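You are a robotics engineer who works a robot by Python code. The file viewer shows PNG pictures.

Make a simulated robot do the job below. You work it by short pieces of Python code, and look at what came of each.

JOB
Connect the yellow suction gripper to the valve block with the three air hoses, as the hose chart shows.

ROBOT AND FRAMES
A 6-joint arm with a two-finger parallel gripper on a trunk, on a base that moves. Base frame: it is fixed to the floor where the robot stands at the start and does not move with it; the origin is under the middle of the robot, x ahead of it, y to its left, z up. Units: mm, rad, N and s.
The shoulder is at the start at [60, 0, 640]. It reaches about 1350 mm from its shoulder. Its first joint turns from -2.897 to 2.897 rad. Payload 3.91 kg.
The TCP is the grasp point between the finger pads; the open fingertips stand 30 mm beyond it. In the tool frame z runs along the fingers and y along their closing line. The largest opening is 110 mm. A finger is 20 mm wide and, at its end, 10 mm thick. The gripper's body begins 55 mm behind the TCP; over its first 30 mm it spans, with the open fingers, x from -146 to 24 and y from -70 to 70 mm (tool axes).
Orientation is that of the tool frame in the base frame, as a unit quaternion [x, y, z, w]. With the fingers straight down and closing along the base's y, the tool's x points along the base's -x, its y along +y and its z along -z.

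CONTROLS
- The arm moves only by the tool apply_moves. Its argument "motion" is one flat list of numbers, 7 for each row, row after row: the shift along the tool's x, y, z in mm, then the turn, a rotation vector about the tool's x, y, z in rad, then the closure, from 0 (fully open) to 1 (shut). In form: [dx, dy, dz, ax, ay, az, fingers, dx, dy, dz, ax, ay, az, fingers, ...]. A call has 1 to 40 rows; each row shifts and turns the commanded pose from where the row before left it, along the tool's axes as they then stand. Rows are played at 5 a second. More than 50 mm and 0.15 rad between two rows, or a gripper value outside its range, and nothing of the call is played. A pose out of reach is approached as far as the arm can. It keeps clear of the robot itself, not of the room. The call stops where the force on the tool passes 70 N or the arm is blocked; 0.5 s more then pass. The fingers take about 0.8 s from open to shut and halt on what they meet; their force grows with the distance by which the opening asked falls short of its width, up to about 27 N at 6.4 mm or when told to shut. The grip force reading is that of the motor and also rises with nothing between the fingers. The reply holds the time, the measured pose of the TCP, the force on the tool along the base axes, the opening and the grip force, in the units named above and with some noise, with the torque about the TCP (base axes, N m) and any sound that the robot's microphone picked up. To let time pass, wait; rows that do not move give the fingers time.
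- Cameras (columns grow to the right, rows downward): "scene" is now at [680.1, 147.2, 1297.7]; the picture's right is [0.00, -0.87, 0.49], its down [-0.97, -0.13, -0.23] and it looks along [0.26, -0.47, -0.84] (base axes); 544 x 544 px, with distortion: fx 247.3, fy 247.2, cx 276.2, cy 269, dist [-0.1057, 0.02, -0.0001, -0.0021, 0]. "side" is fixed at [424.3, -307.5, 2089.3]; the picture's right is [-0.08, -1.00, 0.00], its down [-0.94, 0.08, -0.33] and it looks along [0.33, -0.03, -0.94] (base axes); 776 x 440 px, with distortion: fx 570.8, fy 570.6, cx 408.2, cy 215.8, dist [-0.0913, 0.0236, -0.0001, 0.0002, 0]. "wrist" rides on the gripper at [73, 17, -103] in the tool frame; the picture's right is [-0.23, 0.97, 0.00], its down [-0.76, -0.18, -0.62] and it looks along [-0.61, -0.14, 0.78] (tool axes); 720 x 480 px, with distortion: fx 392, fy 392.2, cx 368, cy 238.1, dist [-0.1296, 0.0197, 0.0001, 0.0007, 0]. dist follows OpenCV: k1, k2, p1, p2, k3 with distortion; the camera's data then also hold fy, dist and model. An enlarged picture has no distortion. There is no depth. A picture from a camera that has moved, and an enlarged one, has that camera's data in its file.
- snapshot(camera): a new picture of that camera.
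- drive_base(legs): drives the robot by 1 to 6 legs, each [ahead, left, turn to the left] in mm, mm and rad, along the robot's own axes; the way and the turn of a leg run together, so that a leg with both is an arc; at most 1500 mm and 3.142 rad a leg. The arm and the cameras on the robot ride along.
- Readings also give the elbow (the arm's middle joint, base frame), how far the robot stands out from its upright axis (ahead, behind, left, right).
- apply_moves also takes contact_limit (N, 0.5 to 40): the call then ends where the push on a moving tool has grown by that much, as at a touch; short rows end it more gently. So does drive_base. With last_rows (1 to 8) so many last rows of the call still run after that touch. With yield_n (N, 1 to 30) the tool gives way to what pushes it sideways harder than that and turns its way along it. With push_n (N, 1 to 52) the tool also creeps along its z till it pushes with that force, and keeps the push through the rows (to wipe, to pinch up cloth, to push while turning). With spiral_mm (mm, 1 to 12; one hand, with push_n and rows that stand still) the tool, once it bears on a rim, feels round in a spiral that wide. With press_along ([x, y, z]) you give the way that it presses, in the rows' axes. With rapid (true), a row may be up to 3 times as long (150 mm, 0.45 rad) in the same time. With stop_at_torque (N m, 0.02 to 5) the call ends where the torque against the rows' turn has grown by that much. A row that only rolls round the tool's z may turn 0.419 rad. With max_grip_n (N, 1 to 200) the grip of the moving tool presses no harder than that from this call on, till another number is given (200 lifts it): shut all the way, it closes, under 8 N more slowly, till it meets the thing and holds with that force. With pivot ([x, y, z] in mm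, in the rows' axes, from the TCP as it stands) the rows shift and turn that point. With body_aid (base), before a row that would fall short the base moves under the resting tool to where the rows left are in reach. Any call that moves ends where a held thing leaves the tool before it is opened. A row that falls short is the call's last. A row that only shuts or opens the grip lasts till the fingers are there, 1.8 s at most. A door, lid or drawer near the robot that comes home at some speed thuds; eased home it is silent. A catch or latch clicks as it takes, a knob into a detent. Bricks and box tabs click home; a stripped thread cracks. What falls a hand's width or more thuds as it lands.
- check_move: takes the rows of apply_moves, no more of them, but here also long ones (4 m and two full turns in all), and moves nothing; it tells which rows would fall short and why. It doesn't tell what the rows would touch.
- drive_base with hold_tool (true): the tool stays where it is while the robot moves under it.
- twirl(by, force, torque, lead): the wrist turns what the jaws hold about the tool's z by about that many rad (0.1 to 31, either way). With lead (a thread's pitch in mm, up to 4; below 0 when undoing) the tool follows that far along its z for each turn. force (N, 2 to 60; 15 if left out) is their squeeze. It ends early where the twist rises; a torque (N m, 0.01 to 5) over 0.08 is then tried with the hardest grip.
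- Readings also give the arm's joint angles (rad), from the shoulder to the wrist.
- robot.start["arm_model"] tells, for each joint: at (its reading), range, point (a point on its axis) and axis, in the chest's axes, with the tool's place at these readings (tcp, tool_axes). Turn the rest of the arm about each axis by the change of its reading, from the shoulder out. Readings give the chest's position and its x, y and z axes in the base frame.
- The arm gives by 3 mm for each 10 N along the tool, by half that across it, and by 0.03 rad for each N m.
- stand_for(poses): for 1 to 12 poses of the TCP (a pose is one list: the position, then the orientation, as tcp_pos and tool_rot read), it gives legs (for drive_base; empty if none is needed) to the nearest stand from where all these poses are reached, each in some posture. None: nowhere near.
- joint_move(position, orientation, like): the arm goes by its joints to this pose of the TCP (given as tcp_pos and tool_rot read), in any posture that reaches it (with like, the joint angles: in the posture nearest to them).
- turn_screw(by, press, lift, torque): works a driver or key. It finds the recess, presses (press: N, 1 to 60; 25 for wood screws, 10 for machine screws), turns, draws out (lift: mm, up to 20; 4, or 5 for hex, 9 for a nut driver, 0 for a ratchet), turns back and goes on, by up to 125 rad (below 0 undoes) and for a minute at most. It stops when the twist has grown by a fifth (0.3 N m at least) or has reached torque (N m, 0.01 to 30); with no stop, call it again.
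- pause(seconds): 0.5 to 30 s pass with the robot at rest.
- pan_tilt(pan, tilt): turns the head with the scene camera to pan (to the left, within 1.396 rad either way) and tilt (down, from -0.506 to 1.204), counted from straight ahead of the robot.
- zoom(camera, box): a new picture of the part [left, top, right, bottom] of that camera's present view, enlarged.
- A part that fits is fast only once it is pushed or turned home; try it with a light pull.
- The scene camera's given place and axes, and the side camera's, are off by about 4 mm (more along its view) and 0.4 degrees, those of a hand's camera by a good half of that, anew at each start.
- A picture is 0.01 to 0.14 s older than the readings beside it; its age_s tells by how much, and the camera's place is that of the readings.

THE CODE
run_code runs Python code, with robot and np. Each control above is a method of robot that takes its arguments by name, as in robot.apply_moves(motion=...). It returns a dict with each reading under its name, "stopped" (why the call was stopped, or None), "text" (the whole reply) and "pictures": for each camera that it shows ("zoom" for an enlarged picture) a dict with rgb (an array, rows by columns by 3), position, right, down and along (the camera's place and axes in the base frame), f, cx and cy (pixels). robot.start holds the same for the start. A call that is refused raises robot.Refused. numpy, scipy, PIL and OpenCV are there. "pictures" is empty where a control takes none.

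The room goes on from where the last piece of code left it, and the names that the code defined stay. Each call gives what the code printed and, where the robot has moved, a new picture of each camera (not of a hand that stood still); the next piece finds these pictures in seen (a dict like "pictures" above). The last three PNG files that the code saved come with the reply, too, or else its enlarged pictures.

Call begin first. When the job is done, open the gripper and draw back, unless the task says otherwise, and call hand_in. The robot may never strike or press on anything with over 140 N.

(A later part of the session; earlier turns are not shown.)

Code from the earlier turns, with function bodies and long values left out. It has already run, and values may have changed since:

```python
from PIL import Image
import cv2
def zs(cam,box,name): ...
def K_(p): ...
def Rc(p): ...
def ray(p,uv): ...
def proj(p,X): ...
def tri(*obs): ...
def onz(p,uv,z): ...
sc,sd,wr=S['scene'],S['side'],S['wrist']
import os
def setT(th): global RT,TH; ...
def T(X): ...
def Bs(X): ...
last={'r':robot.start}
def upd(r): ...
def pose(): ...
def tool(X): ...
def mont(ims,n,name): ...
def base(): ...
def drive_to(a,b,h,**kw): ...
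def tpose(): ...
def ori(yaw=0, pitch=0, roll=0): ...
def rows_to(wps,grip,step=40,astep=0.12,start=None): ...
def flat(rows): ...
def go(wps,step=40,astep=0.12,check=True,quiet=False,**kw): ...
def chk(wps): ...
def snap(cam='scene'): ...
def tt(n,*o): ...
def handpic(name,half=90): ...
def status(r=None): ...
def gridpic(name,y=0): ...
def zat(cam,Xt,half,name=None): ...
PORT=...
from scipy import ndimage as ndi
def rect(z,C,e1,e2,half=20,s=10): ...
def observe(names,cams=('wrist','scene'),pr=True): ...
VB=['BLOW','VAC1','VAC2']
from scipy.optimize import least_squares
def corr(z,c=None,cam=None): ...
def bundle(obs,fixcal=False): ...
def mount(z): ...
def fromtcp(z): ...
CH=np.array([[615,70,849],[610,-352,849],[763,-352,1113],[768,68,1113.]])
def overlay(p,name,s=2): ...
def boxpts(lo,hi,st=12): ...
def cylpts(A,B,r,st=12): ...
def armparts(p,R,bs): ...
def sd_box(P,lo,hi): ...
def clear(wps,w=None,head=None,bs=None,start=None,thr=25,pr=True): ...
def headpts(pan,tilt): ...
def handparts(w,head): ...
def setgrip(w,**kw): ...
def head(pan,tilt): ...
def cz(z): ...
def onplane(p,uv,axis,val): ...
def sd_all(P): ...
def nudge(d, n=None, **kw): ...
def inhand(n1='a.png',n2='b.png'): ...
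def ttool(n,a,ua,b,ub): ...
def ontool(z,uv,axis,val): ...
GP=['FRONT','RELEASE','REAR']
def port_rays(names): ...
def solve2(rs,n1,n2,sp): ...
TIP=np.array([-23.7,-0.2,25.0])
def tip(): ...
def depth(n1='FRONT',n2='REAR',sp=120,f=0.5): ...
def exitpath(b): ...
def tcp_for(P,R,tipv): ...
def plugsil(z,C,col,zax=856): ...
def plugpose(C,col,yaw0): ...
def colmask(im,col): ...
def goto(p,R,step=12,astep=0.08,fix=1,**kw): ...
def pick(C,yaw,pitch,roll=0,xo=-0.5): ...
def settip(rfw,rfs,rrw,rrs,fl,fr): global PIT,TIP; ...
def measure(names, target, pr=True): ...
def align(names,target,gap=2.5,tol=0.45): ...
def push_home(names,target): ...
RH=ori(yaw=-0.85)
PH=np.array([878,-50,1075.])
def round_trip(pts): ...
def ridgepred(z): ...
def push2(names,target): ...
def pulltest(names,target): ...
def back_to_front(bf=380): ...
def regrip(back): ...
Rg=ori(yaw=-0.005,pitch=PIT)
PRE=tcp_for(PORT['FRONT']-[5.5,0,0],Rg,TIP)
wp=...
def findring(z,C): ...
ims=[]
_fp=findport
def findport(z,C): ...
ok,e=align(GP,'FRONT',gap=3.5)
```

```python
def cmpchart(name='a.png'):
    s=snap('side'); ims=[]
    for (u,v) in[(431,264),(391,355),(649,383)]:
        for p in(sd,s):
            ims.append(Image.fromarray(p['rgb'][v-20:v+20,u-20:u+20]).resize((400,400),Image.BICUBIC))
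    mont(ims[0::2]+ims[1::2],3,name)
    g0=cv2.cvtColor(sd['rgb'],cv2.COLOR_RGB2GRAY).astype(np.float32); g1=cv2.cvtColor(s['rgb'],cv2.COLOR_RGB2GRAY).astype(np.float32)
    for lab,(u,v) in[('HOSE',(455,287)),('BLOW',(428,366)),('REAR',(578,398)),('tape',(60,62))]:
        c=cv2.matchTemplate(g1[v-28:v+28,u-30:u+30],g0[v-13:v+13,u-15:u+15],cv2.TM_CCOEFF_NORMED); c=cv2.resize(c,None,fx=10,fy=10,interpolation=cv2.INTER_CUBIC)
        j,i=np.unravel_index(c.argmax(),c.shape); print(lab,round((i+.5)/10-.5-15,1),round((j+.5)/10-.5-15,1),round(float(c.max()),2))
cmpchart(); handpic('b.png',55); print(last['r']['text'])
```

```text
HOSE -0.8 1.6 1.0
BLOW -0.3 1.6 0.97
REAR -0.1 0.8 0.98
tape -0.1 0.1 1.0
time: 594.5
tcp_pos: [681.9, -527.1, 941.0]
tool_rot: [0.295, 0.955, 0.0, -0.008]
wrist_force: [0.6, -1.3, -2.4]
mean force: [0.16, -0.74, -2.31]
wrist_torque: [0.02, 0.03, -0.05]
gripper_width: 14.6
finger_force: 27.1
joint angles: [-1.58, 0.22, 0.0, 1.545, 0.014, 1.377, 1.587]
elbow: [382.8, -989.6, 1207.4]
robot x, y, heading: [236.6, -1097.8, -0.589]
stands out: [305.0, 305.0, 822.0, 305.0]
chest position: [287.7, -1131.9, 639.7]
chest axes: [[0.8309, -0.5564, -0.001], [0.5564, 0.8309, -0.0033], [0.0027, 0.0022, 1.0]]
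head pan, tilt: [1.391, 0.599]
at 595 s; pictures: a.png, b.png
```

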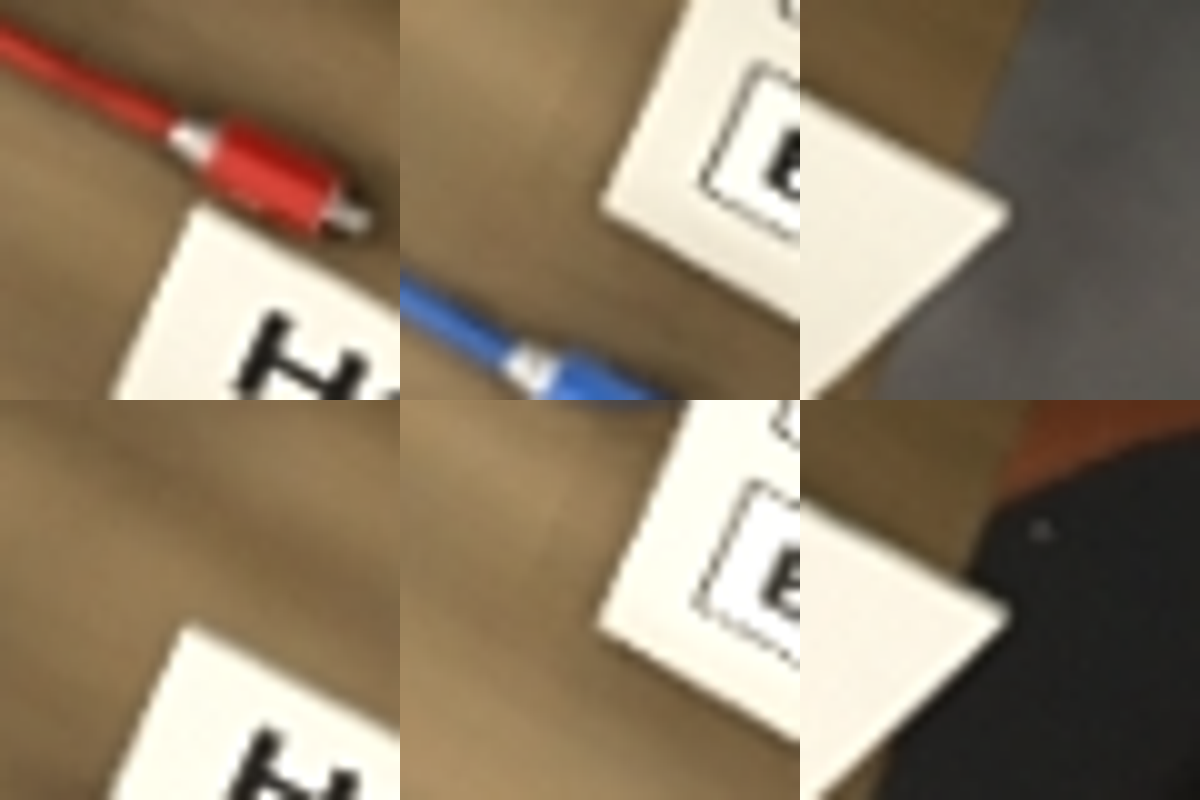

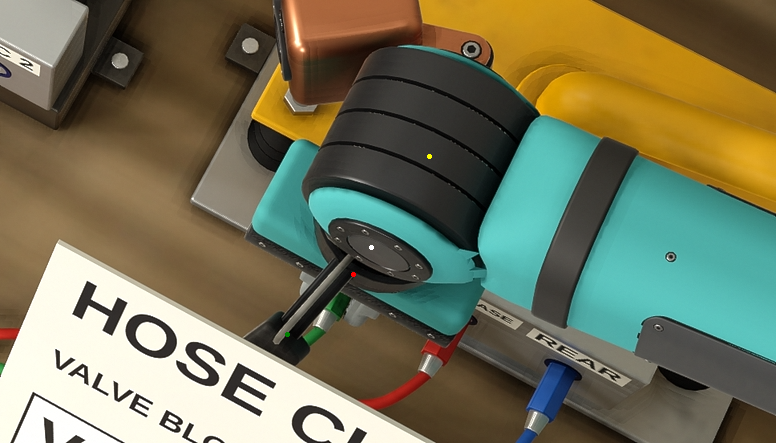

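```python
nudge([0,0,-0.4],n=1)
GN=[None,'RELEASE','REAR']
def measure_f(names,target): return measure(names,target)
ok=push2(GN,'FRONT'); za2=zat('wrist',tip()-[8,0,0],60,'a.png')
if ok: print(pulltest(GN,'FRONT'))
```

```text
t 594.8 p [859.9 -57.7 941. ] z [-0.015 -0.005 -1.   ] x [-1.     0.008  0.015] F [ 1.6 -0.  -3. ] w 14.6 27.3 J [-1.58  0.22  0.    1.54  0.01  1.38  1.59] | 
t 595.6 p [860.  -57.8 941. ] z [-0.018 -0.001 -1.   ] x [-1.     0.008  0.018] F [-4.9  1.3  0. ] w 14.6 27.0 J [-1.58  0.22  0.    1.54  0.02  1.38  1.58] | 
[('RELEASE', 60), ('REAR', 60)] port [881.  -58.1 914.6] [-0.006  0.   ] cost 0.2 err [-3.77 -0.14  0.28] F [-4.9  0.2  0.5]
t 596.9 p [861.8 -58.8 941.3] z [-0.02  -0.002 -1.   ] x [-1.    0.01  0.02] F [-10.3   1.5   1. ] w 14.6 26.7 J [-1.57  0.22  0.    1.54  0.02  1.38  1.58] | 
[('RELEASE', 60), ('REAR', 60)] port [881.3 -58.9 915.1] [-0.006  0.   ] cost 0.3 err [-5.27  0.05  0.52] F [-9.5  1.6  0.1]
t 598.2 p [862.2 -58.  941.2] z [-0.023 -0.001 -1.   ] x [-1.     0.008  0.023] F [-12.2   1.6   0. ] w 14.6 27.5 J [-1.57  0.22  0.    1.54  0.02  1.38  1.58] | 
[('RELEASE', 60), ('REAR', 60)] port [880.8 -58.2 914.5] [-0.006  0.   ] cost 0.3 err [-5.86 -0.16  0.13] F [-12.5   2.1   0.4]
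t 599.8 p [865.9 -58.  940.5] z [-0.02  -0.002 -1.   ] x [-1.     0.008  0.02 ] F [-8.9  2.2 -0.6] w 14.6 27.1 J [-1.57  0.22  0.    1.54  0.02  1.38  1.57] | heard: snap
[('RELEASE', 60), ('REAR', 60)] port [881.2 -58.  914.4] [-0.006  0.   ] cost 0.2 err [-9.2   0.02  0.55] F [-9.7  2.2  0.1]
t 601.2 p [867.2 -58.7 940. ] z [-0.025 -0.001 -1.   ] x [-1.     0.008  0.025] F [-11.9   1.8  -0.3] w 14.6 27.2 J [-1.57  0.22  0.    1.54  0.02  1.38  1.57] | 
[('RELEASE', 60), ('REAR', 60)] port [881.7 -58.6 913.6] [-0.006  0.001] cost 0.3 err [-9.94  0.07  0.36] F [-12.5   1.7   0.5]
t 602.6 p [867.3 -58.7 940.1] z [-0.025  0.001 -1.   ] x [-1.     0.006  0.025] F [-20.1   0.4   0.5] w 14.6 27.2 J [-1.56  0.22  0.    1.55  0.03  1.38  1.57] | 
[('RELEASE', 60), ('REAR', 60)] port [881.4 -58.5 914.1] [-0.006  0.   ] cost 0.1 err [-10.19   0.24   0.87] F [-21.2  -0.5   0.1]
snap True depth 10.192916945614911
[('RELEASE', 60), ('REAR', 60)] port [881.5 -58.5 913.9] [-0.006  0.   ] cost 0.3 err [-10.15   0.18   0.73] F [-21.8  -0.    0.4]
t 604.6 p [867.1 -58.6 940. ] z [-0.022 -0.002 -1.   ] x [-1.     0.01   0.022] F [-7.8  2.   0. ] w 14.6 27.0 J [-1.57  0.22  0.    1.54  0.02  1.38  1.57] | 
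[('RELEASE', 60), ('REAR', 60)] port [881.6 -58.5 913.9] [-0.006  0.   ] cost 0.3 err [-10.18   0.21   0.68] F [-6.6  0.9  0. ]
t 605.6 p [867.  -58.6 939.9] z [-0.018 -0.001 -1.   ] x [-1.     0.01   0.018] F [-3.3  0.8  0.4] w 14.6 27.0 J [-1.57  0.22  0.    1.54  0.02  1.38  1.58] | 
[('RELEASE', 60), ('REAR', 60)] port [881.4 -58.4 914.2] [-0.006  0.   ] cost 0.1 err [-10.23   0.27   0.87] F [-3.1  0.5  0.1]
t 607.0 p [867.  -58.6 939.8] z [-0.014 -0.002 -1.   ] x [-1.     0.008  0.014] F [-0.4 -0.1 -2.4] w 14.6 27.8 J [-1.57  0.22  0.    1.54  0.01  1.38  1.58] | 
[('RELEASE', 60), ('REAR', 60)] port [881.8 -58.6 913.8] [-0.005  0.   ] cost 0.1 err [-9.91  0.07  0.49] F [ 0.6  0.1 -1.8]
t 607.9 p [866.9 -58.6 939.8] z [-0.012 -0.002 -1.   ] x [-1.     0.008  0.012] F [ 3.9  2.8 -2.2] w 14.6 26.9 J [-1.57  0.22  0.    1.55  0.01  1.38  1.58] | 
[('RELEASE', 60), ('REAR', 60)] port [881.6 -58.5 914. ] [-0.005  0.   ] cost 0.1 err [-10.11   0.22   0.66] F [ 4.3  2.9 -2.3]
pull 4.3 moved 0.04
t 609.1 p [866.9 -58.6 939.8] z [-0.012 -0.002 -1.   ] x [-1.     0.008  0.012] F [ 3.2 -0.1 -0.4] w 14.6 27.1 J [-1.57  0.22  0.    1.54  0.01  1.38  1.58] | 
True
at 609 s; pictures: scene, wrist, side, a.png, b.png
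```

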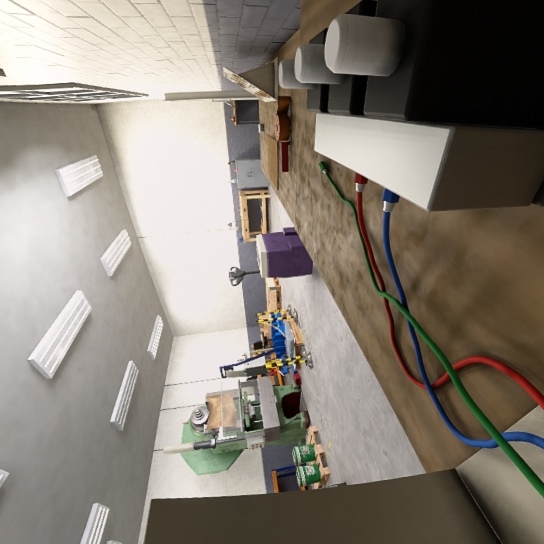

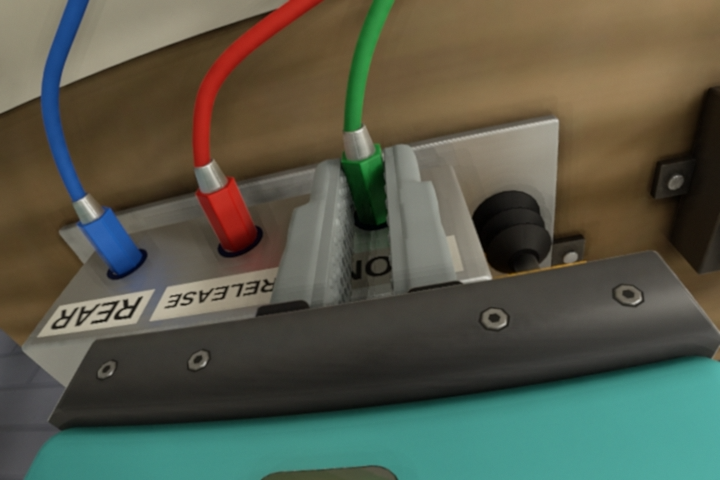

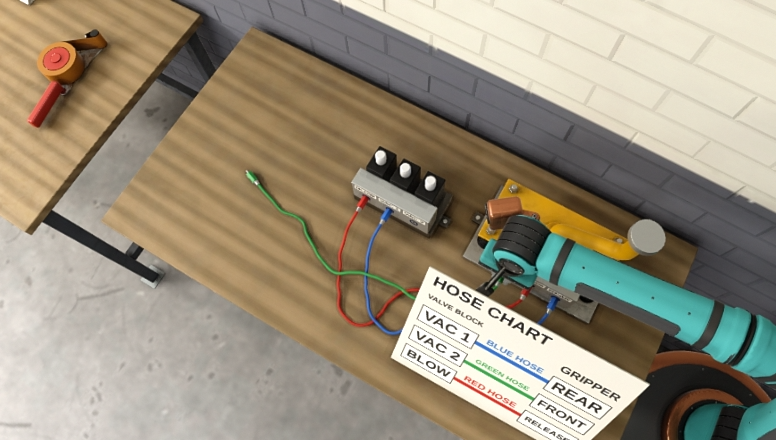

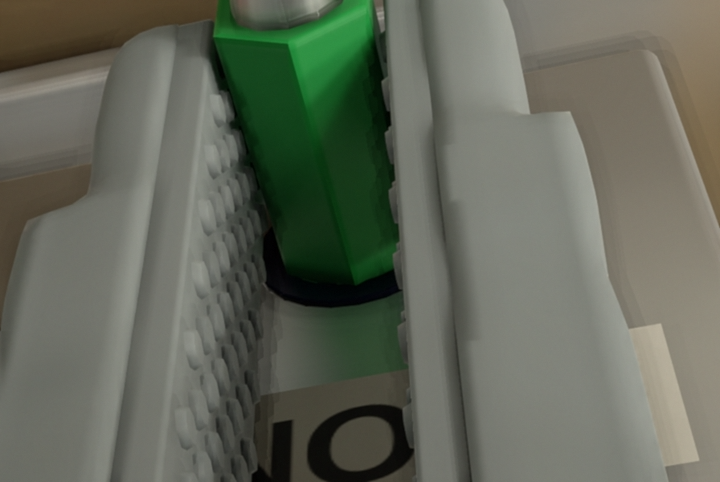

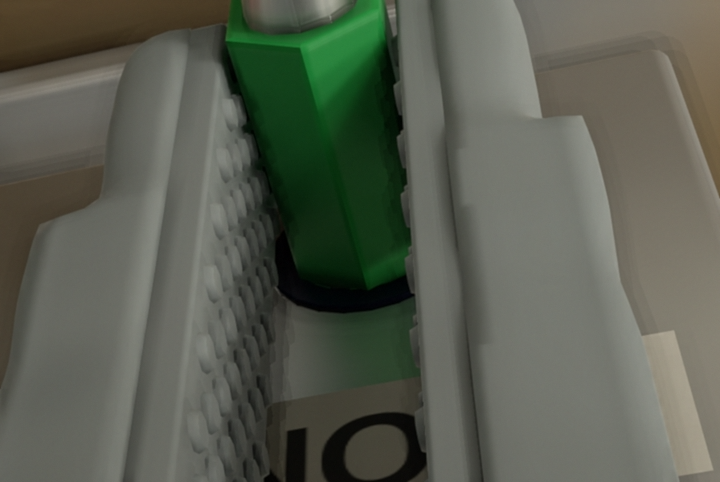

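```python
CH=CH+np.array([[-3,0,0],[-1,0,0],[-1,0,0],[-3,0,0]])
setgrip(24); status(); b=-58.6
wp=[([864,b,941],ori(pitch=-0.04)),([864,b,959],ori(pitch=-0.12)),([858,b+4,964],ori(yaw=-0.45,pitch=-0.13)),([861,b+12,998],ori(yaw=-0.7,pitch=-0.12)),([885,b+20,1040],ori(yaw=-0.65,pitch=-0.05)),([885,-60,1160],ori(yaw=-0.4))]
bb=clear(wp)
if min([v[0] for k,v in bb.items() if k!=('fing','manif')]+[99])>12:
    r=go(wp[:5],step=10,astep=0.06,contact_limit=4)
    if not r['stopped']:
        go(wp[5:],step=25); head(0,0.3); cmpchart('z.png'); os.remove('z.png')
```

```text
t 609.9 p [866.7 -58.5 939.5] z [-0.013 -0.004 -1.   ] x [-1.     0.008  0.013] F [ 0.3 -0.6 -0.2] w 23.8 0.0 J [-1.57  0.22  0.    1.54  0.01  1.38  1.58] | mean force: [-0.04, -0.49, 0.37]
clearance: [('fing', 'manif', 2.7, [860, -49, 990]), ('wcam', 'chart', 21.3, [863, -58, 960])]
t 616.3 p [ 885.9  -38.7 1042.5] z [-0.043  0.031 -0.999] x [-0.797  0.602  0.053] F [-0.2 -0.9  0. ] w 23.8 0.0 J [-1.54  0.24  0.    1.34  0.04  1.53  2.18] | 
t 617.9 p [ 884.5  -60.5 1158.6] z [ 0.002  0.004 -1.   ] x [-0.92   0.393  0.   ] F [-0.1 -0.7  0.4] w 23.8 0.1 J [-1.55  0.25  0.    1.1  -0.    1.78  1.95] | 
HOSE -0.8 1.6 1.0
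BLOW -0.3 1.6 0.97
REAR -0.1 0.8 0.98
tape -0.1 0.1 1.0
at 621 s; pictures: scene, wrist, side
```

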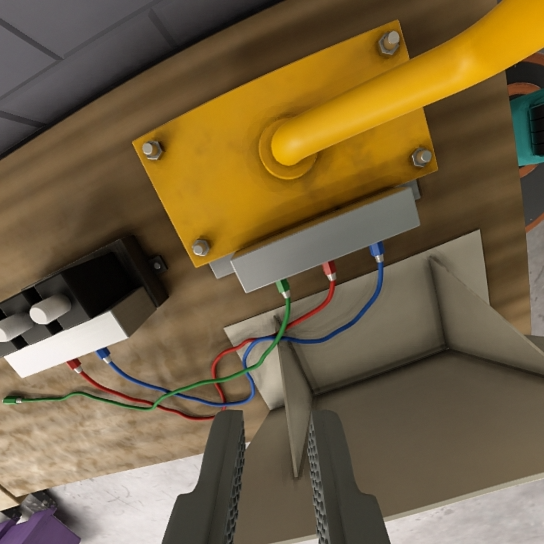

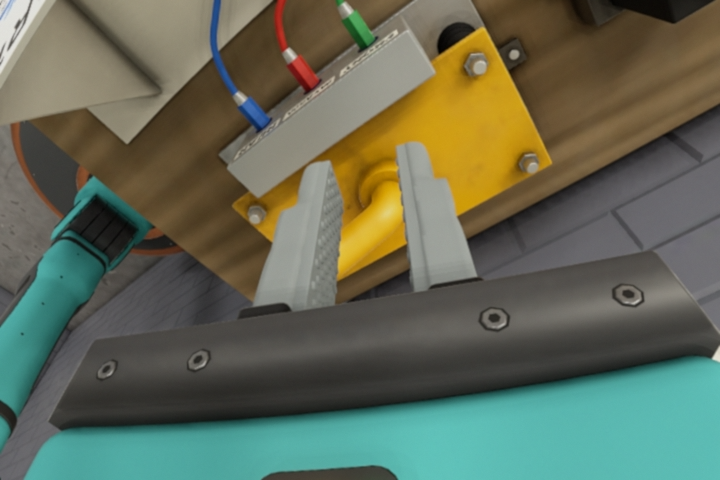

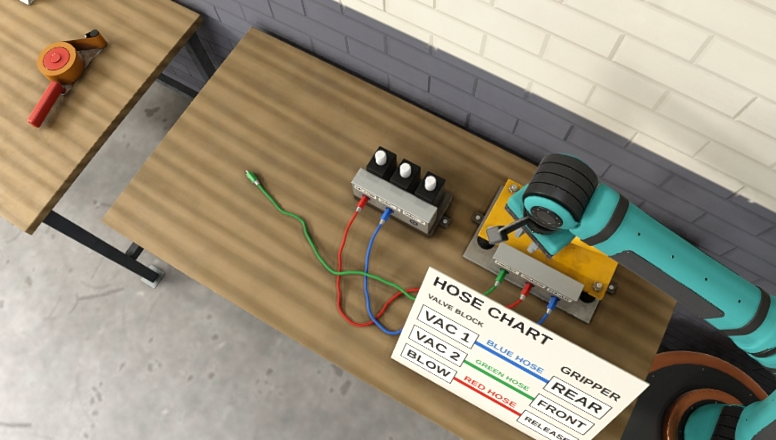

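```python
back_to_front()
s=snap('side'); C=T(onz(s,(251,176),856)); d=T(onz(s,(246,171),856))-T(onz(s,(259,184),856)); y0=np.arctan2(d[1],d[0]); print(C,y0)
setgrip(34); head(0,0.4)
R=ori(yaw=y0,pitch=0.22); wp=[([C[0],C[1],1100],R),(tcp_for(C,R,[0,0,100]),R)]
clear(wp); go(wp)
C,y0,za,zb=plugpose(C,'green',y0)
```

```text
clearance: []
t 625.0 p [ 860.3 -270.6 1279.8] z [-0.002  0.103 -0.995] x [ 0.002 -0.995 -0.103] F [-0.4 -0.1  0.2] w 23.8 0.1 J [-1.59 -0.08  0.    1.26 -0.    1.86  0.02] | 
drive None [ 179.386 -803.421    0.004]
clearance: []
t 633.8 p [ 720.3 -802.2 1281. ] z [ 0.095  0.002 -0.995] x [-0.995  0.003 -0.095] F [ 0.3 -0.9  0.1] w 23.8 0.2 J [ 0.   -0.13  0.    1.31  0.    1.86  0.  ] | 
drive None [165.836 376.696   0.012]
t 639.9 p [ 706.6  384.3 1279.8] z [ 0.097  0.003 -0.995] x [-0.995 -0.006 -0.097] F [-0.3  0.9  0.9] w 23.8 0.1 J [ 0.   -0.13  0.    1.31  0.    1.86  0.  ] | 
[810.7   565.719 856.   ] 1.3034251966225745
clearance: []
t 645.7 p [805.4 543.4 953.8] z [ 0.057  0.209 -0.976] x [-0.259 -0.941 -0.216] F [ 0.1 -0.1 -0.3] w 33.6 0.0 J [-0.2  -0.02  0.    1.82  0.21  1.24 -1.15] | 
plug [814.2 558.5 860.8] [0.7 0.7] single [816.3 561.  856. ] [813.4 557.3 856. ] yaw [1.227 1.224] size [14.7 30.4] [14.5 30.8]
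at 646 s; pictures: scene, wrist, side, a.png, b.png
```

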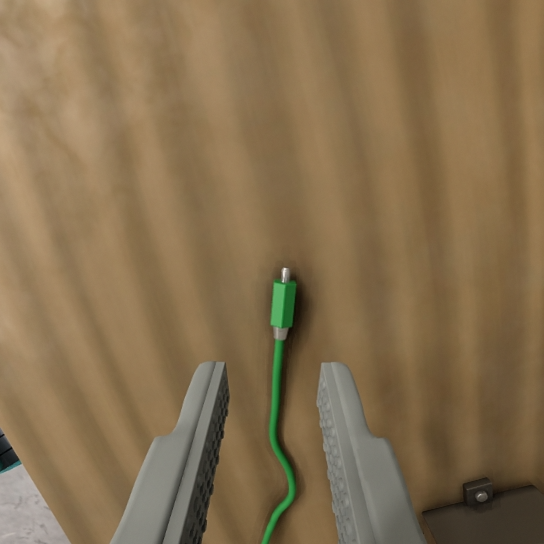

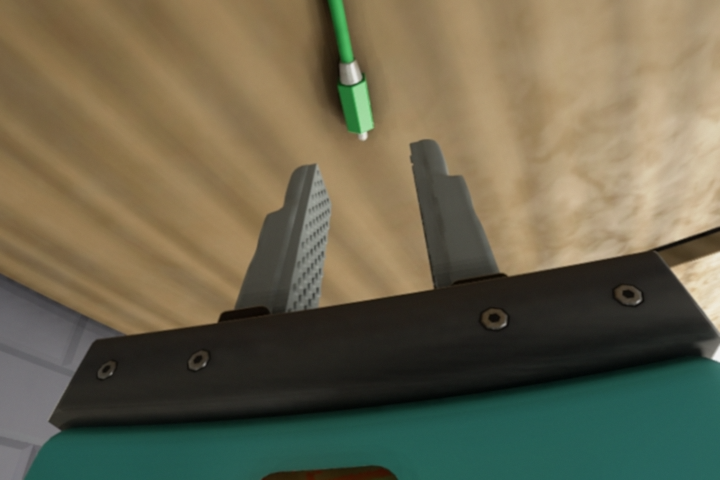

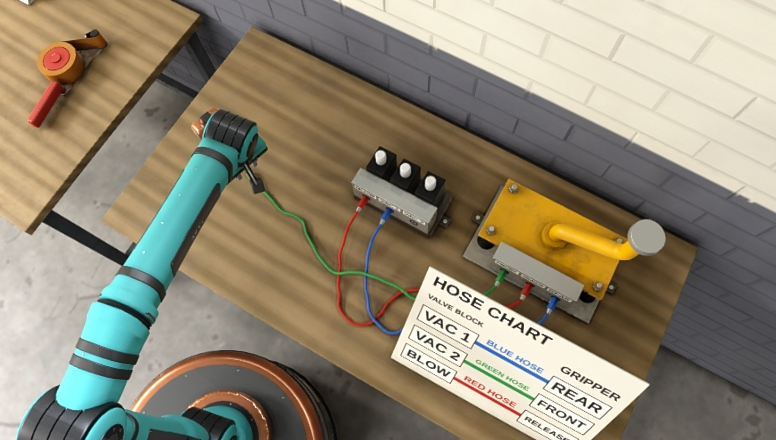

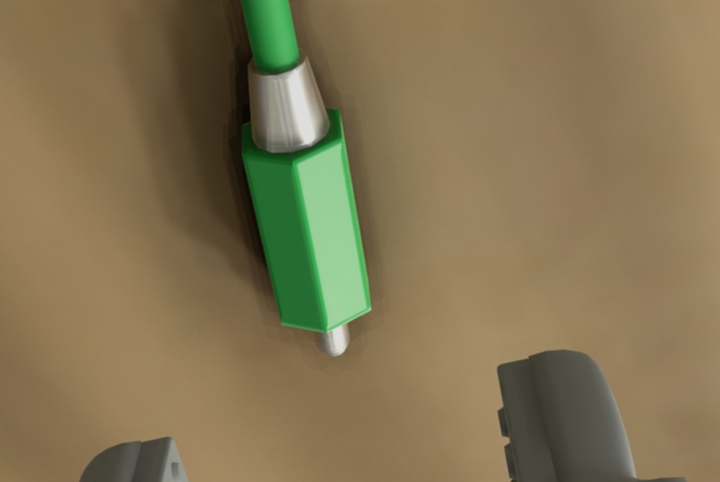

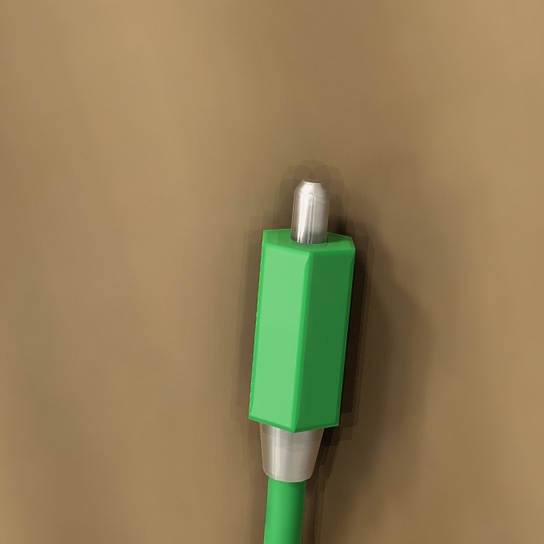

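```python
ok=pick(C,y0,0.22,xo=-3.0)
if ok:
    nudge([0,-10,50],n=4); upd(robot.pause(seconds=0.5)); za,zb=inhand()
```

```text
clearance: [('fing', 'table', 0.3, [811, 550, 882])]
t 647.2 p [810.9 550.2 905.8] z [ 0.07   0.203 -0.977] x [-0.329 -0.92  -0.214] F [ 0.6 -0.3  0.2] w 33.6 0.0 J [-0.21  0.    0.    1.88  0.2   1.15 -1.08] | 
t 649.3 p [812.  549.6 886.8] z [ 0.068  0.201 -0.977] x [-0.327 -0.921 -0.213] F [-0.7 -0.4 -0.5] w 33.6 0.1 J [-0.21  0.01  0.    1.91  0.2   1.12 -1.08] | 
t 651.7 p [811.2 550.2 880.8] z [ 0.068  0.201 -0.977] x [-0.329 -0.92  -0.213] F [-0.3  0.5  1.4] w 33.6 0.0 J [-0.21  0.01  0.    1.92  0.21  1.1  -1.09] | stopped in row 9: the force on the tool changed by as much as was asked; the commanded pose now lies on the row's line, as far along as the tool got
touch [-0.   0.1 -1. ]
t 651.9 p [811.1 550.3 880.9] z [ 0.068  0.201 -0.977] x [-0.329 -0.92  -0.213] F [ 0.2 -0.5 -0.4] w 33.6 0.2 J [-0.21  0.01  0.    1.92  0.21  1.1  -1.09] | 
t 653.1 p [812.1 549.5 882.5] z [ 0.07   0.21  -0.975] x [-0.327 -0.919 -0.221] F [-0.2 -1.5  0.3] w 14.3 26.9 J [-0.21  0.01  0.    1.92  0.21  1.1  -1.09] | mean force: [0.23, -0.09, -0.24]
t 654.5 p [812.  539.6 931.8] z [ 0.072  0.209 -0.975] x [-0.33  -0.918 -0.221] F [0.3 0.1 0.5] w 14.3 27.1 J [-0.19 -0.01  0.    1.85  0.21  1.2  -1.09] |
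at 655 s; pictures: scene, wrist, side, a.png, b.png
```

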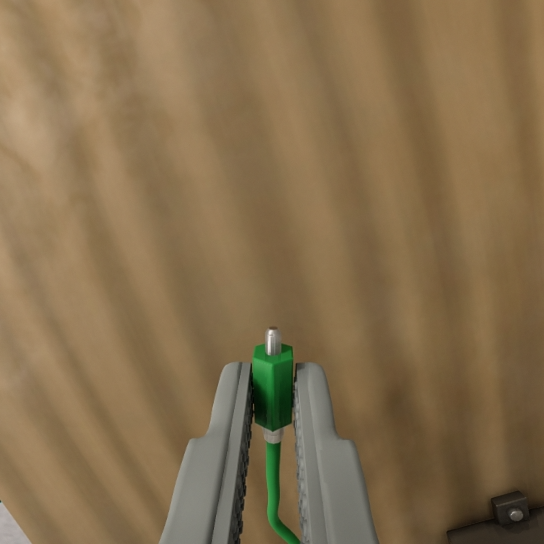

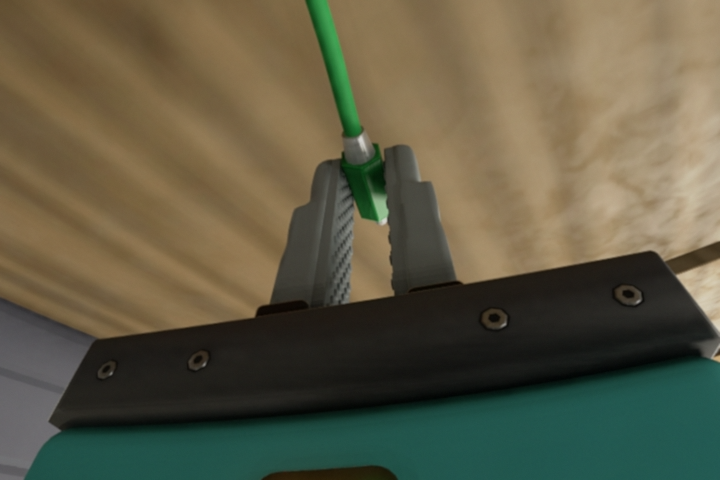

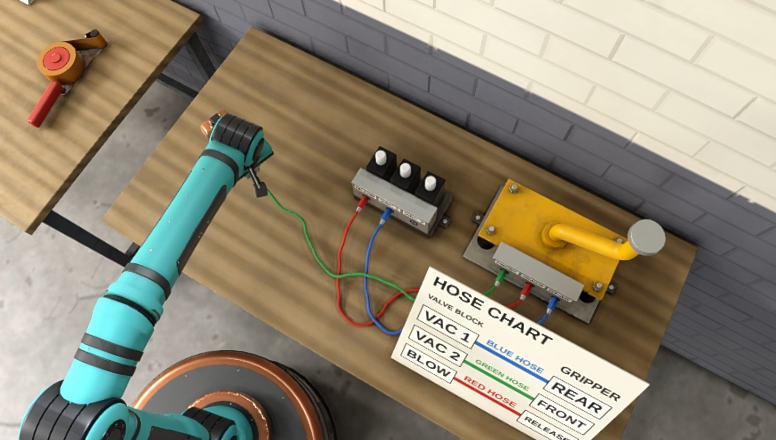

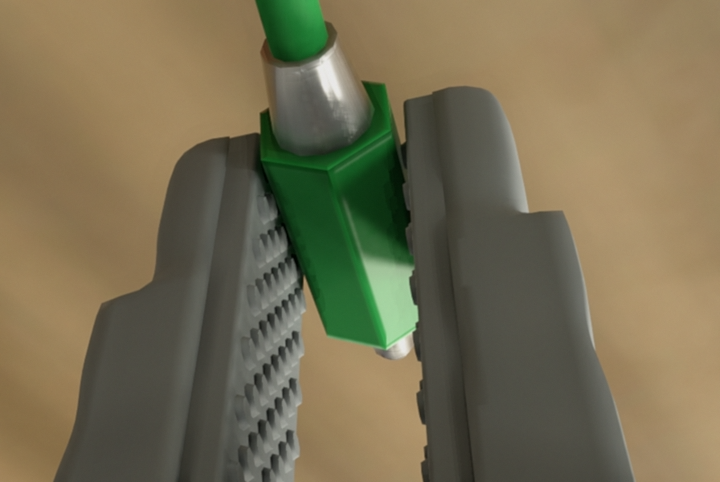

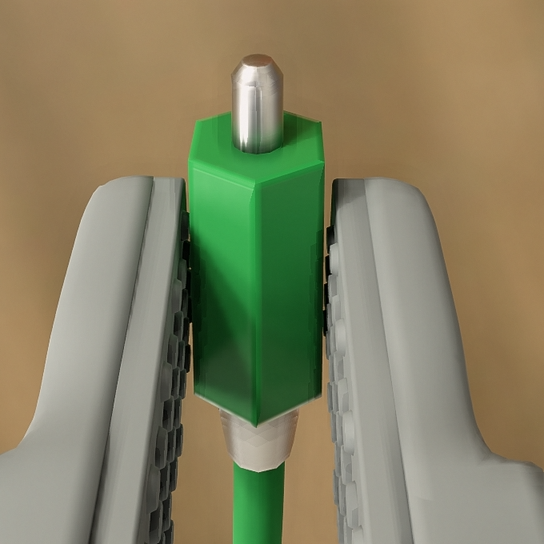

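```python
settip((387,347),(256,182),(328,171),(257,426),(185,180),(333,180))
head(1.39,0.7)
Rv=ori(yaw=-0.006,pitch=PIT+0.01)
PRE=tcp_for(PORT['VAC2']-[15,0,0],Rv,TIP)
wp=[([820,470,1010],ori(yaw=0.9,pitch=0.25)),([810,350,1060],ori(yaw=0.3,pitch=0.25)),([810,230,1040],ori(yaw=-0.15,pitch=0.22)),([820,165,985],ori(yaw=-0.1,pitch=0.2)),(PRE,Rv)]
clear(wp+[(PRE+[25,0,0],Rv)]); go(wp[:2],step=15,contact_limit=5); Image.fromarray(snap('side')['rgb']).save('a.png'); go(wp[2:4],step=15,contact_limit=5)
```

```text
fix [ 0.011 -0.005 -0.01 ]
[-16.3   0.3  22.3] [0.1 0.1]
[10.5 -0.  17.5] [0.1 0.1]
len 27.3 dir [-0.985  0.012  0.175]
TIP [-24.4   0.3  32. ] pitch 0.175
clearance: [('fing', 'vb', 4.5, [863, 160, 944]), ('head', 'sil1', 13.8, [863, 160, 944]), ('head', 'sil0', 24.5, [863, 160, 944])]
t 668.2 p [ 810.4  350.1 1063. ] z [ 0.235  0.071 -0.97 ] x [-0.925 -0.29  -0.245] F [0.2 0.6 0.4] w 14.3 27.0 J [ 0.1  -0.1   0.    1.7   0.09  1.31 -0.4 ] | 
t 677.5 p [817.7 165.  982.4] z [ 0.201 -0.024 -0.979] x [-0.974  0.102 -0.202] F [0.2 0.  0.4] w 14.3 27.1 J [ 0.38 -0.01  0.    1.75  0.05  1.2  -0.27] |
at 677 s; pictures: scene, wrist, side, a.png
```

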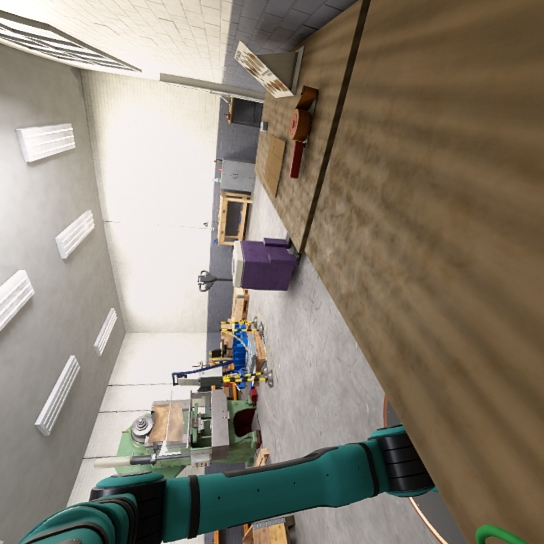

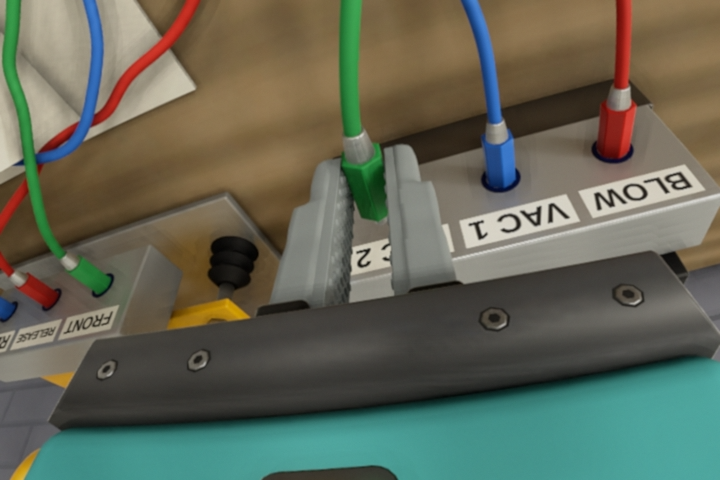

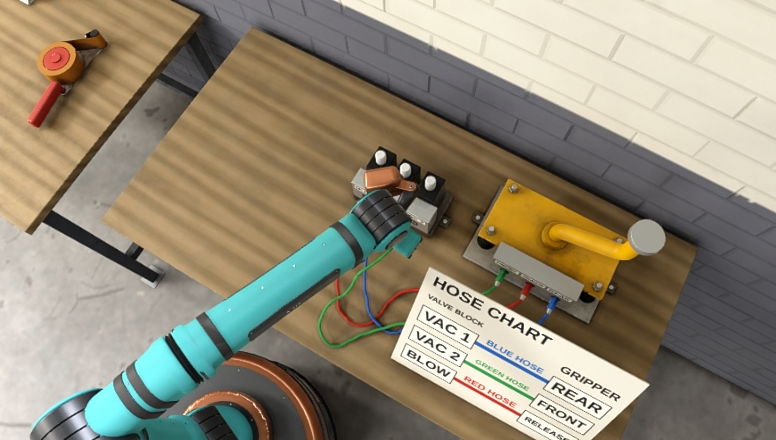

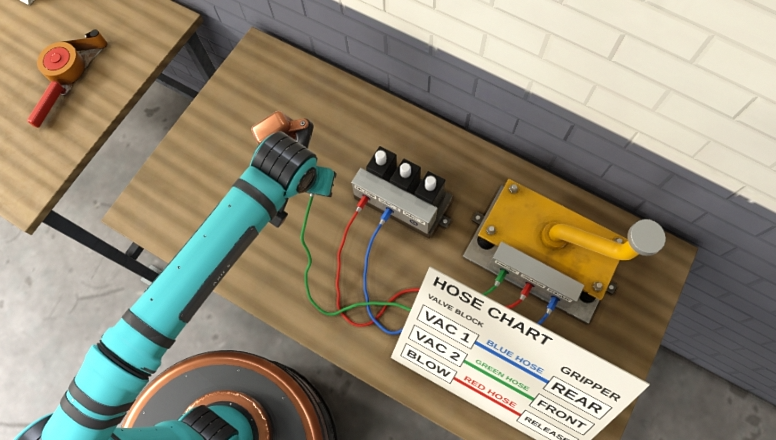

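```python
go(wp[4:],step=10,contact_limit=5)
for n in VB: PORT[n]=np.array([882.8,281.3-60*VB.index(n),915.0])
ok,e=align(VB,'VAC2',gap=4.0)
za2=zat('wrist',tip()+[3,0,0],50,'a.png')
zw=zat('wrist',tpose()[0]+tpose()[1]@[-5,0,23],70,'c.png'); print(ridgepred(zw))
if ok:
    r=nudge([10,0,0],n=12,contact_limit=5); e,F=measure(VB,'VAC2')
    za2=zat('wrist',tip(),50,'b.png')
```

```text
t 679.6 p [839.1 160.  943.4] z [ 0.181 -0.001 -0.983] x [-0.983  0.004 -0.181] F [-0.3  0.1 -0.4] w 14.3 27.0 J [ 0.38  0.04  0.    1.77  0.07  1.16 -0.38] | 
[('BLOW', 60), ('VAC1', 60), ('VAC2', 56)] port [883.7 159.9 913.2] [-0.005 -0.001] cost 0.3 err [14.78 -0.43 -3.34] F [ 0.3  0.1 -0.3]
t 681.4 p [848.5 160.4 942.1] z [ 0.181 -0.002 -0.983] x [-0.983  0.006 -0.181] F [ 0.7 -1.  -0.1] w 14.3 27.2 J [ 0.37  0.05  0.    1.75  0.07  1.16 -0.37] | 
[('BLOW', 60), ('VAC1', 60), ('VAC2', 48)] port [882.4 160.8 915. ] [-0.005 -0.   ] cost 0.2 err [4.21 0.32 0.22] F [-0.2  0.1 -0.5]
[[385.673 343.853]
 [330.003 167.636]]
t 684.8 p [858.  161.8 940.4] z [ 0.183  0.001 -0.983] x [-0.983  0.006 -0.183] F [0.1 0.9 1.4] w 14.3 26.9 J [ 0.37  0.07  0.    1.74  0.07  1.16 -0.37] | stopped in row 12: the force on the tool changed by as much as was asked; the commanded pose now lies on the row's line, as far along as the tool got
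[('BLOW', 60), ('VAC1', 60)] port [884.3 161.6 913.5] [-0.005 -0.   ] cost 0.3 err [-3.48 -0.31  0.07] F [0.2 0.3 0.9]
at 685 s; pictures: scene, wrist, side, a.png, c.png, b.png
```

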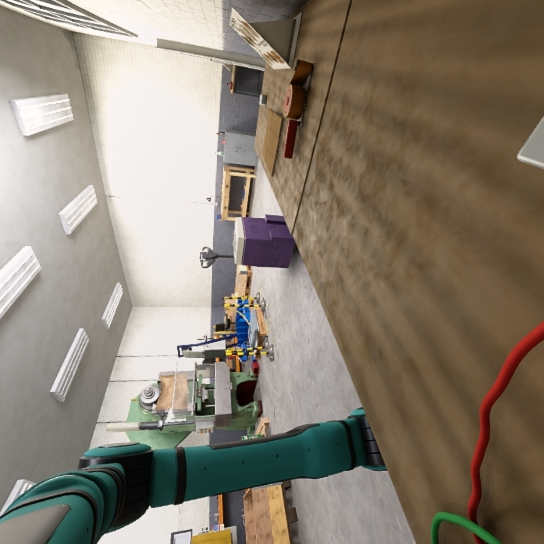

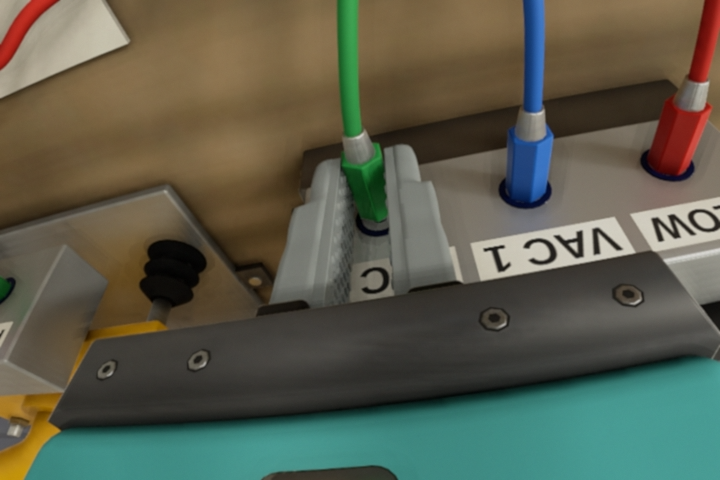

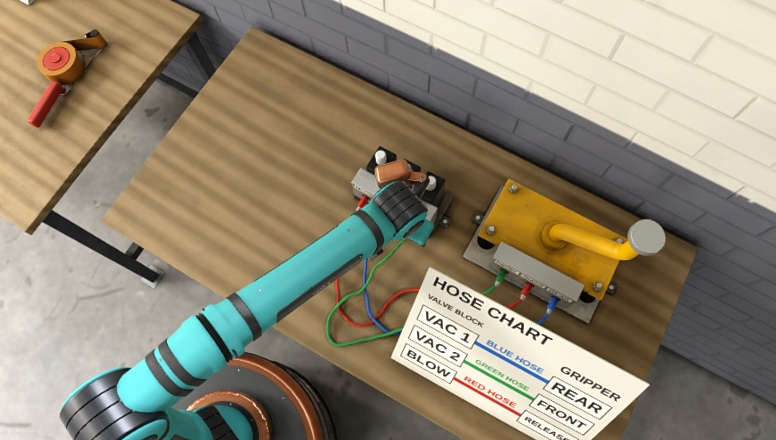

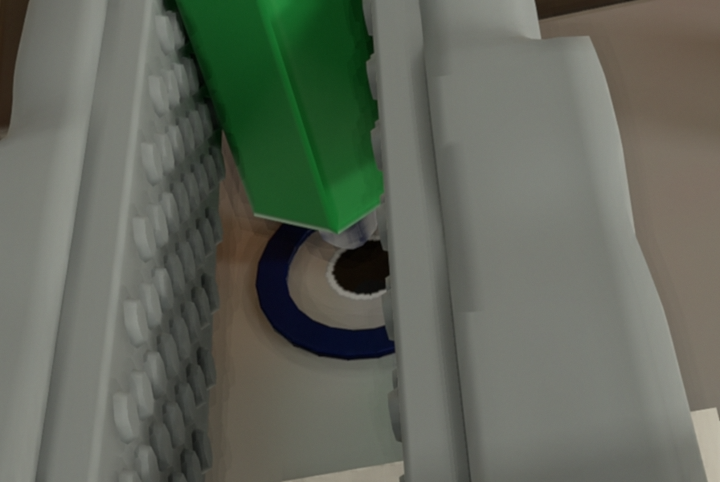

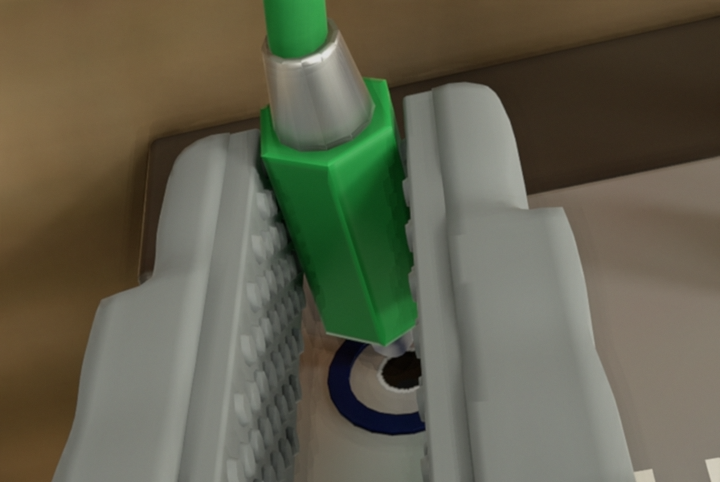

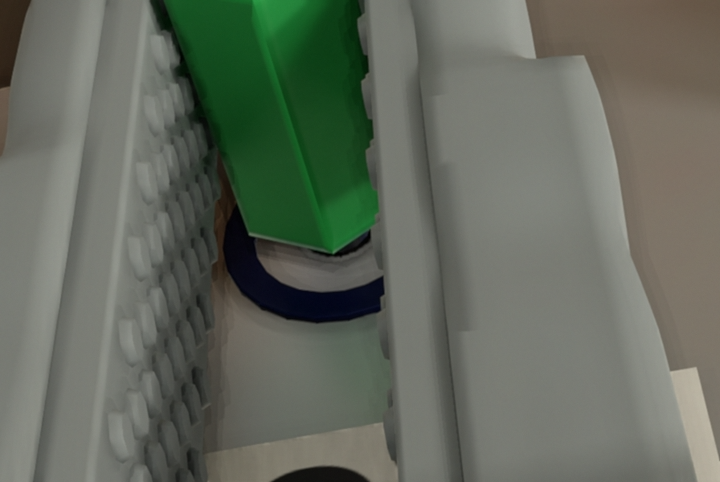

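```python
VN=['BLOW','VAC1',None]
ok=push2(VN,'VAC2'); za2=zat('wrist',tip()-[8,0,0],60,'a.png')
if ok: print(pulltest(VN,'VAC2'))
```

```text
t 686.1 p [858.  161.7 940.5] z [ 0.178  0.004 -0.984] x [-0.984  0.005 -0.178] F [-4.7  1.1  1. ] w 14.3 27.1 J [ 0.37  0.07  0.    1.74  0.07  1.16 -0.37] | 
[('BLOW', 60), ('VAC1', 60)] port [884.  161.7 913.5] [-0.005 -0.   ] cost 0.3 err [-3.82 -0.35  0.1 ] F [-5.4  0.8  1. ]
t 687.5 p [858.1 160.3 940.7] z [ 0.175  0.001 -0.985] x [-0.985  0.002 -0.175] F [-9.9  1.1  1. ] w 14.3 27.2 J [ 0.36  0.07  0.    1.73  0.07  1.17 -0.37] | 
[('BLOW', 60), ('VAC1', 60)] port [883.2 160.4 913.2] [-0.004 -0.001] cost 0.3 err [-4.52 -0.21 -0.24] F [-9.6  1.1 -0.2]
t 689.2 p [860.6 162.1 941.4] z [ 0.172  0.002 -0.985] x [-0.985  0.002 -0.172] F [-9.9  1.3 -0.3] w 14.3 27.3 J [ 0.36  0.08  0.    1.73  0.06  1.17 -0.36] | 
[('BLOW', 60), ('VAC1', 60)] port [883.  162.2 914. ] [-0.004 -0.   ] cost 0.2 err [-7.11 -0.21 -0.09] F [-10.1   0.5  -0.1]
t 690.6 p [860.4 160.8 942.1] z [ 0.172  0.004 -0.985] x [-0.985  0.002 -0.172] F [-11.    2.2   0.6] w 14.3 26.6 J [ 0.36  0.08  0.    1.73  0.07  1.17 -0.37] | heard: snap
[('BLOW', 60), ('VAC1', 60)] port [881.9 161.1 914.5] [-0.004 -0.   ] cost 0.1 err [-8.15 -0.04 -0.25] F [-10.1   1.9   0.2]
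t 691.9 p [863.6 160.2 941.2] z [ 0.172  0.004 -0.985] x [-0.985  0.002 -0.172] F [-12.    2.2   0.6] w 14.3 27.0 J [ 0.36  0.08  0.    1.72  0.07  1.18 -0.37] | 
[('BLOW', 60), ('VAC1', 60)] port [883.9 160.3 913.8] [-0.005 -0.   ] cost 0.2 err [-9.28 -0.14 -0.25] F [-13.2   2.8   0.6]
t 693.2 p [863.9 160.2 941.4] z [ 0.166  0.002 -0.986] x [-0.986  0.002 -0.166] F [-22.    2.2   0.3] w 14.3 27.1 J [ 0.36  0.09  0.    1.72  0.06  1.18 -0.36] | 
[('BLOW', 60), ('VAC1', 60)] port [883.7 160.4 914. ] [-0.005 -0.   ] cost 0.1 err [-9.52 -0.21  0.11] F [-23.3   1.7   0.9]
snap True depth 9.518763156092973
[('BLOW', 60), ('VAC1', 60)] port [883.7 160.3 914. ] [-0.005 -0.   ] cost 0.1 err [-9.55 -0.22  0.15] F [-24.2   1.4   0.9]
t 695.3 p [863.6 160.3 941.1] z [ 0.178  0.002 -0.984] x [-0.984  0.004 -0.178] F [-3.5 -0.3  0.6] w 14.3 26.8 J [ 0.36  0.08  0.    1.73  0.07  1.17 -0.37] | 
[('BLOW', 60), ('VAC1', 60)] port [883.7 160.4 914.1] [-0.005 -0.   ] cost 0.1 err [-9.62 -0.24  0.12] F [-2.   0.5  0.2]
t 696.4 p [863.4 160.3 941. ] z [ 0.183  0.001 -0.983] x [-0.983  0.004 -0.183] F [ 3.4 -0.2 -0.6] w 14.3 26.6 J [ 0.36  0.08  0.    1.73  0.07  1.16 -0.37] | 
[('BLOW', 60), ('VAC1', 60)] port [883.6 160.3 913.9] [-0.005 -0.   ] cost 0.2 err [-9.69 -0.25 -0.05] F [ 3.7 -0.4 -1.7]
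t 697.5 p [863.4 160.3 940.9] z [ 0.183  0.001 -0.983] x [-0.983  0.002 -0.183] F [ 5.5  0.9 -1.4] w 14.3 26.4 J [ 0.36  0.07  0.    1.73  0.07  1.16 -0.37] | 
[('BLOW', 60), ('VAC1', 60)] port [883.8 160.3 914.1] [-0.005 -0.   ] cost 0.1 err [-9.48 -0.21  0.08] F [ 7.   1.7 -1. ]
pull 7.0 moved 0.07
t 698.7 p [863.4 160.3 940.9] z [ 0.183  0.001 -0.983] x [-0.983  0.004 -0.183] F [ 0.2 -0.1 -0.1] w 14.3 27.5 J [ 0.36  0.08  0.    1.73  0.07  1.16 -0.37] | 
True
at 699 s; pictures: scene, wrist, side, a.png, b.png
```

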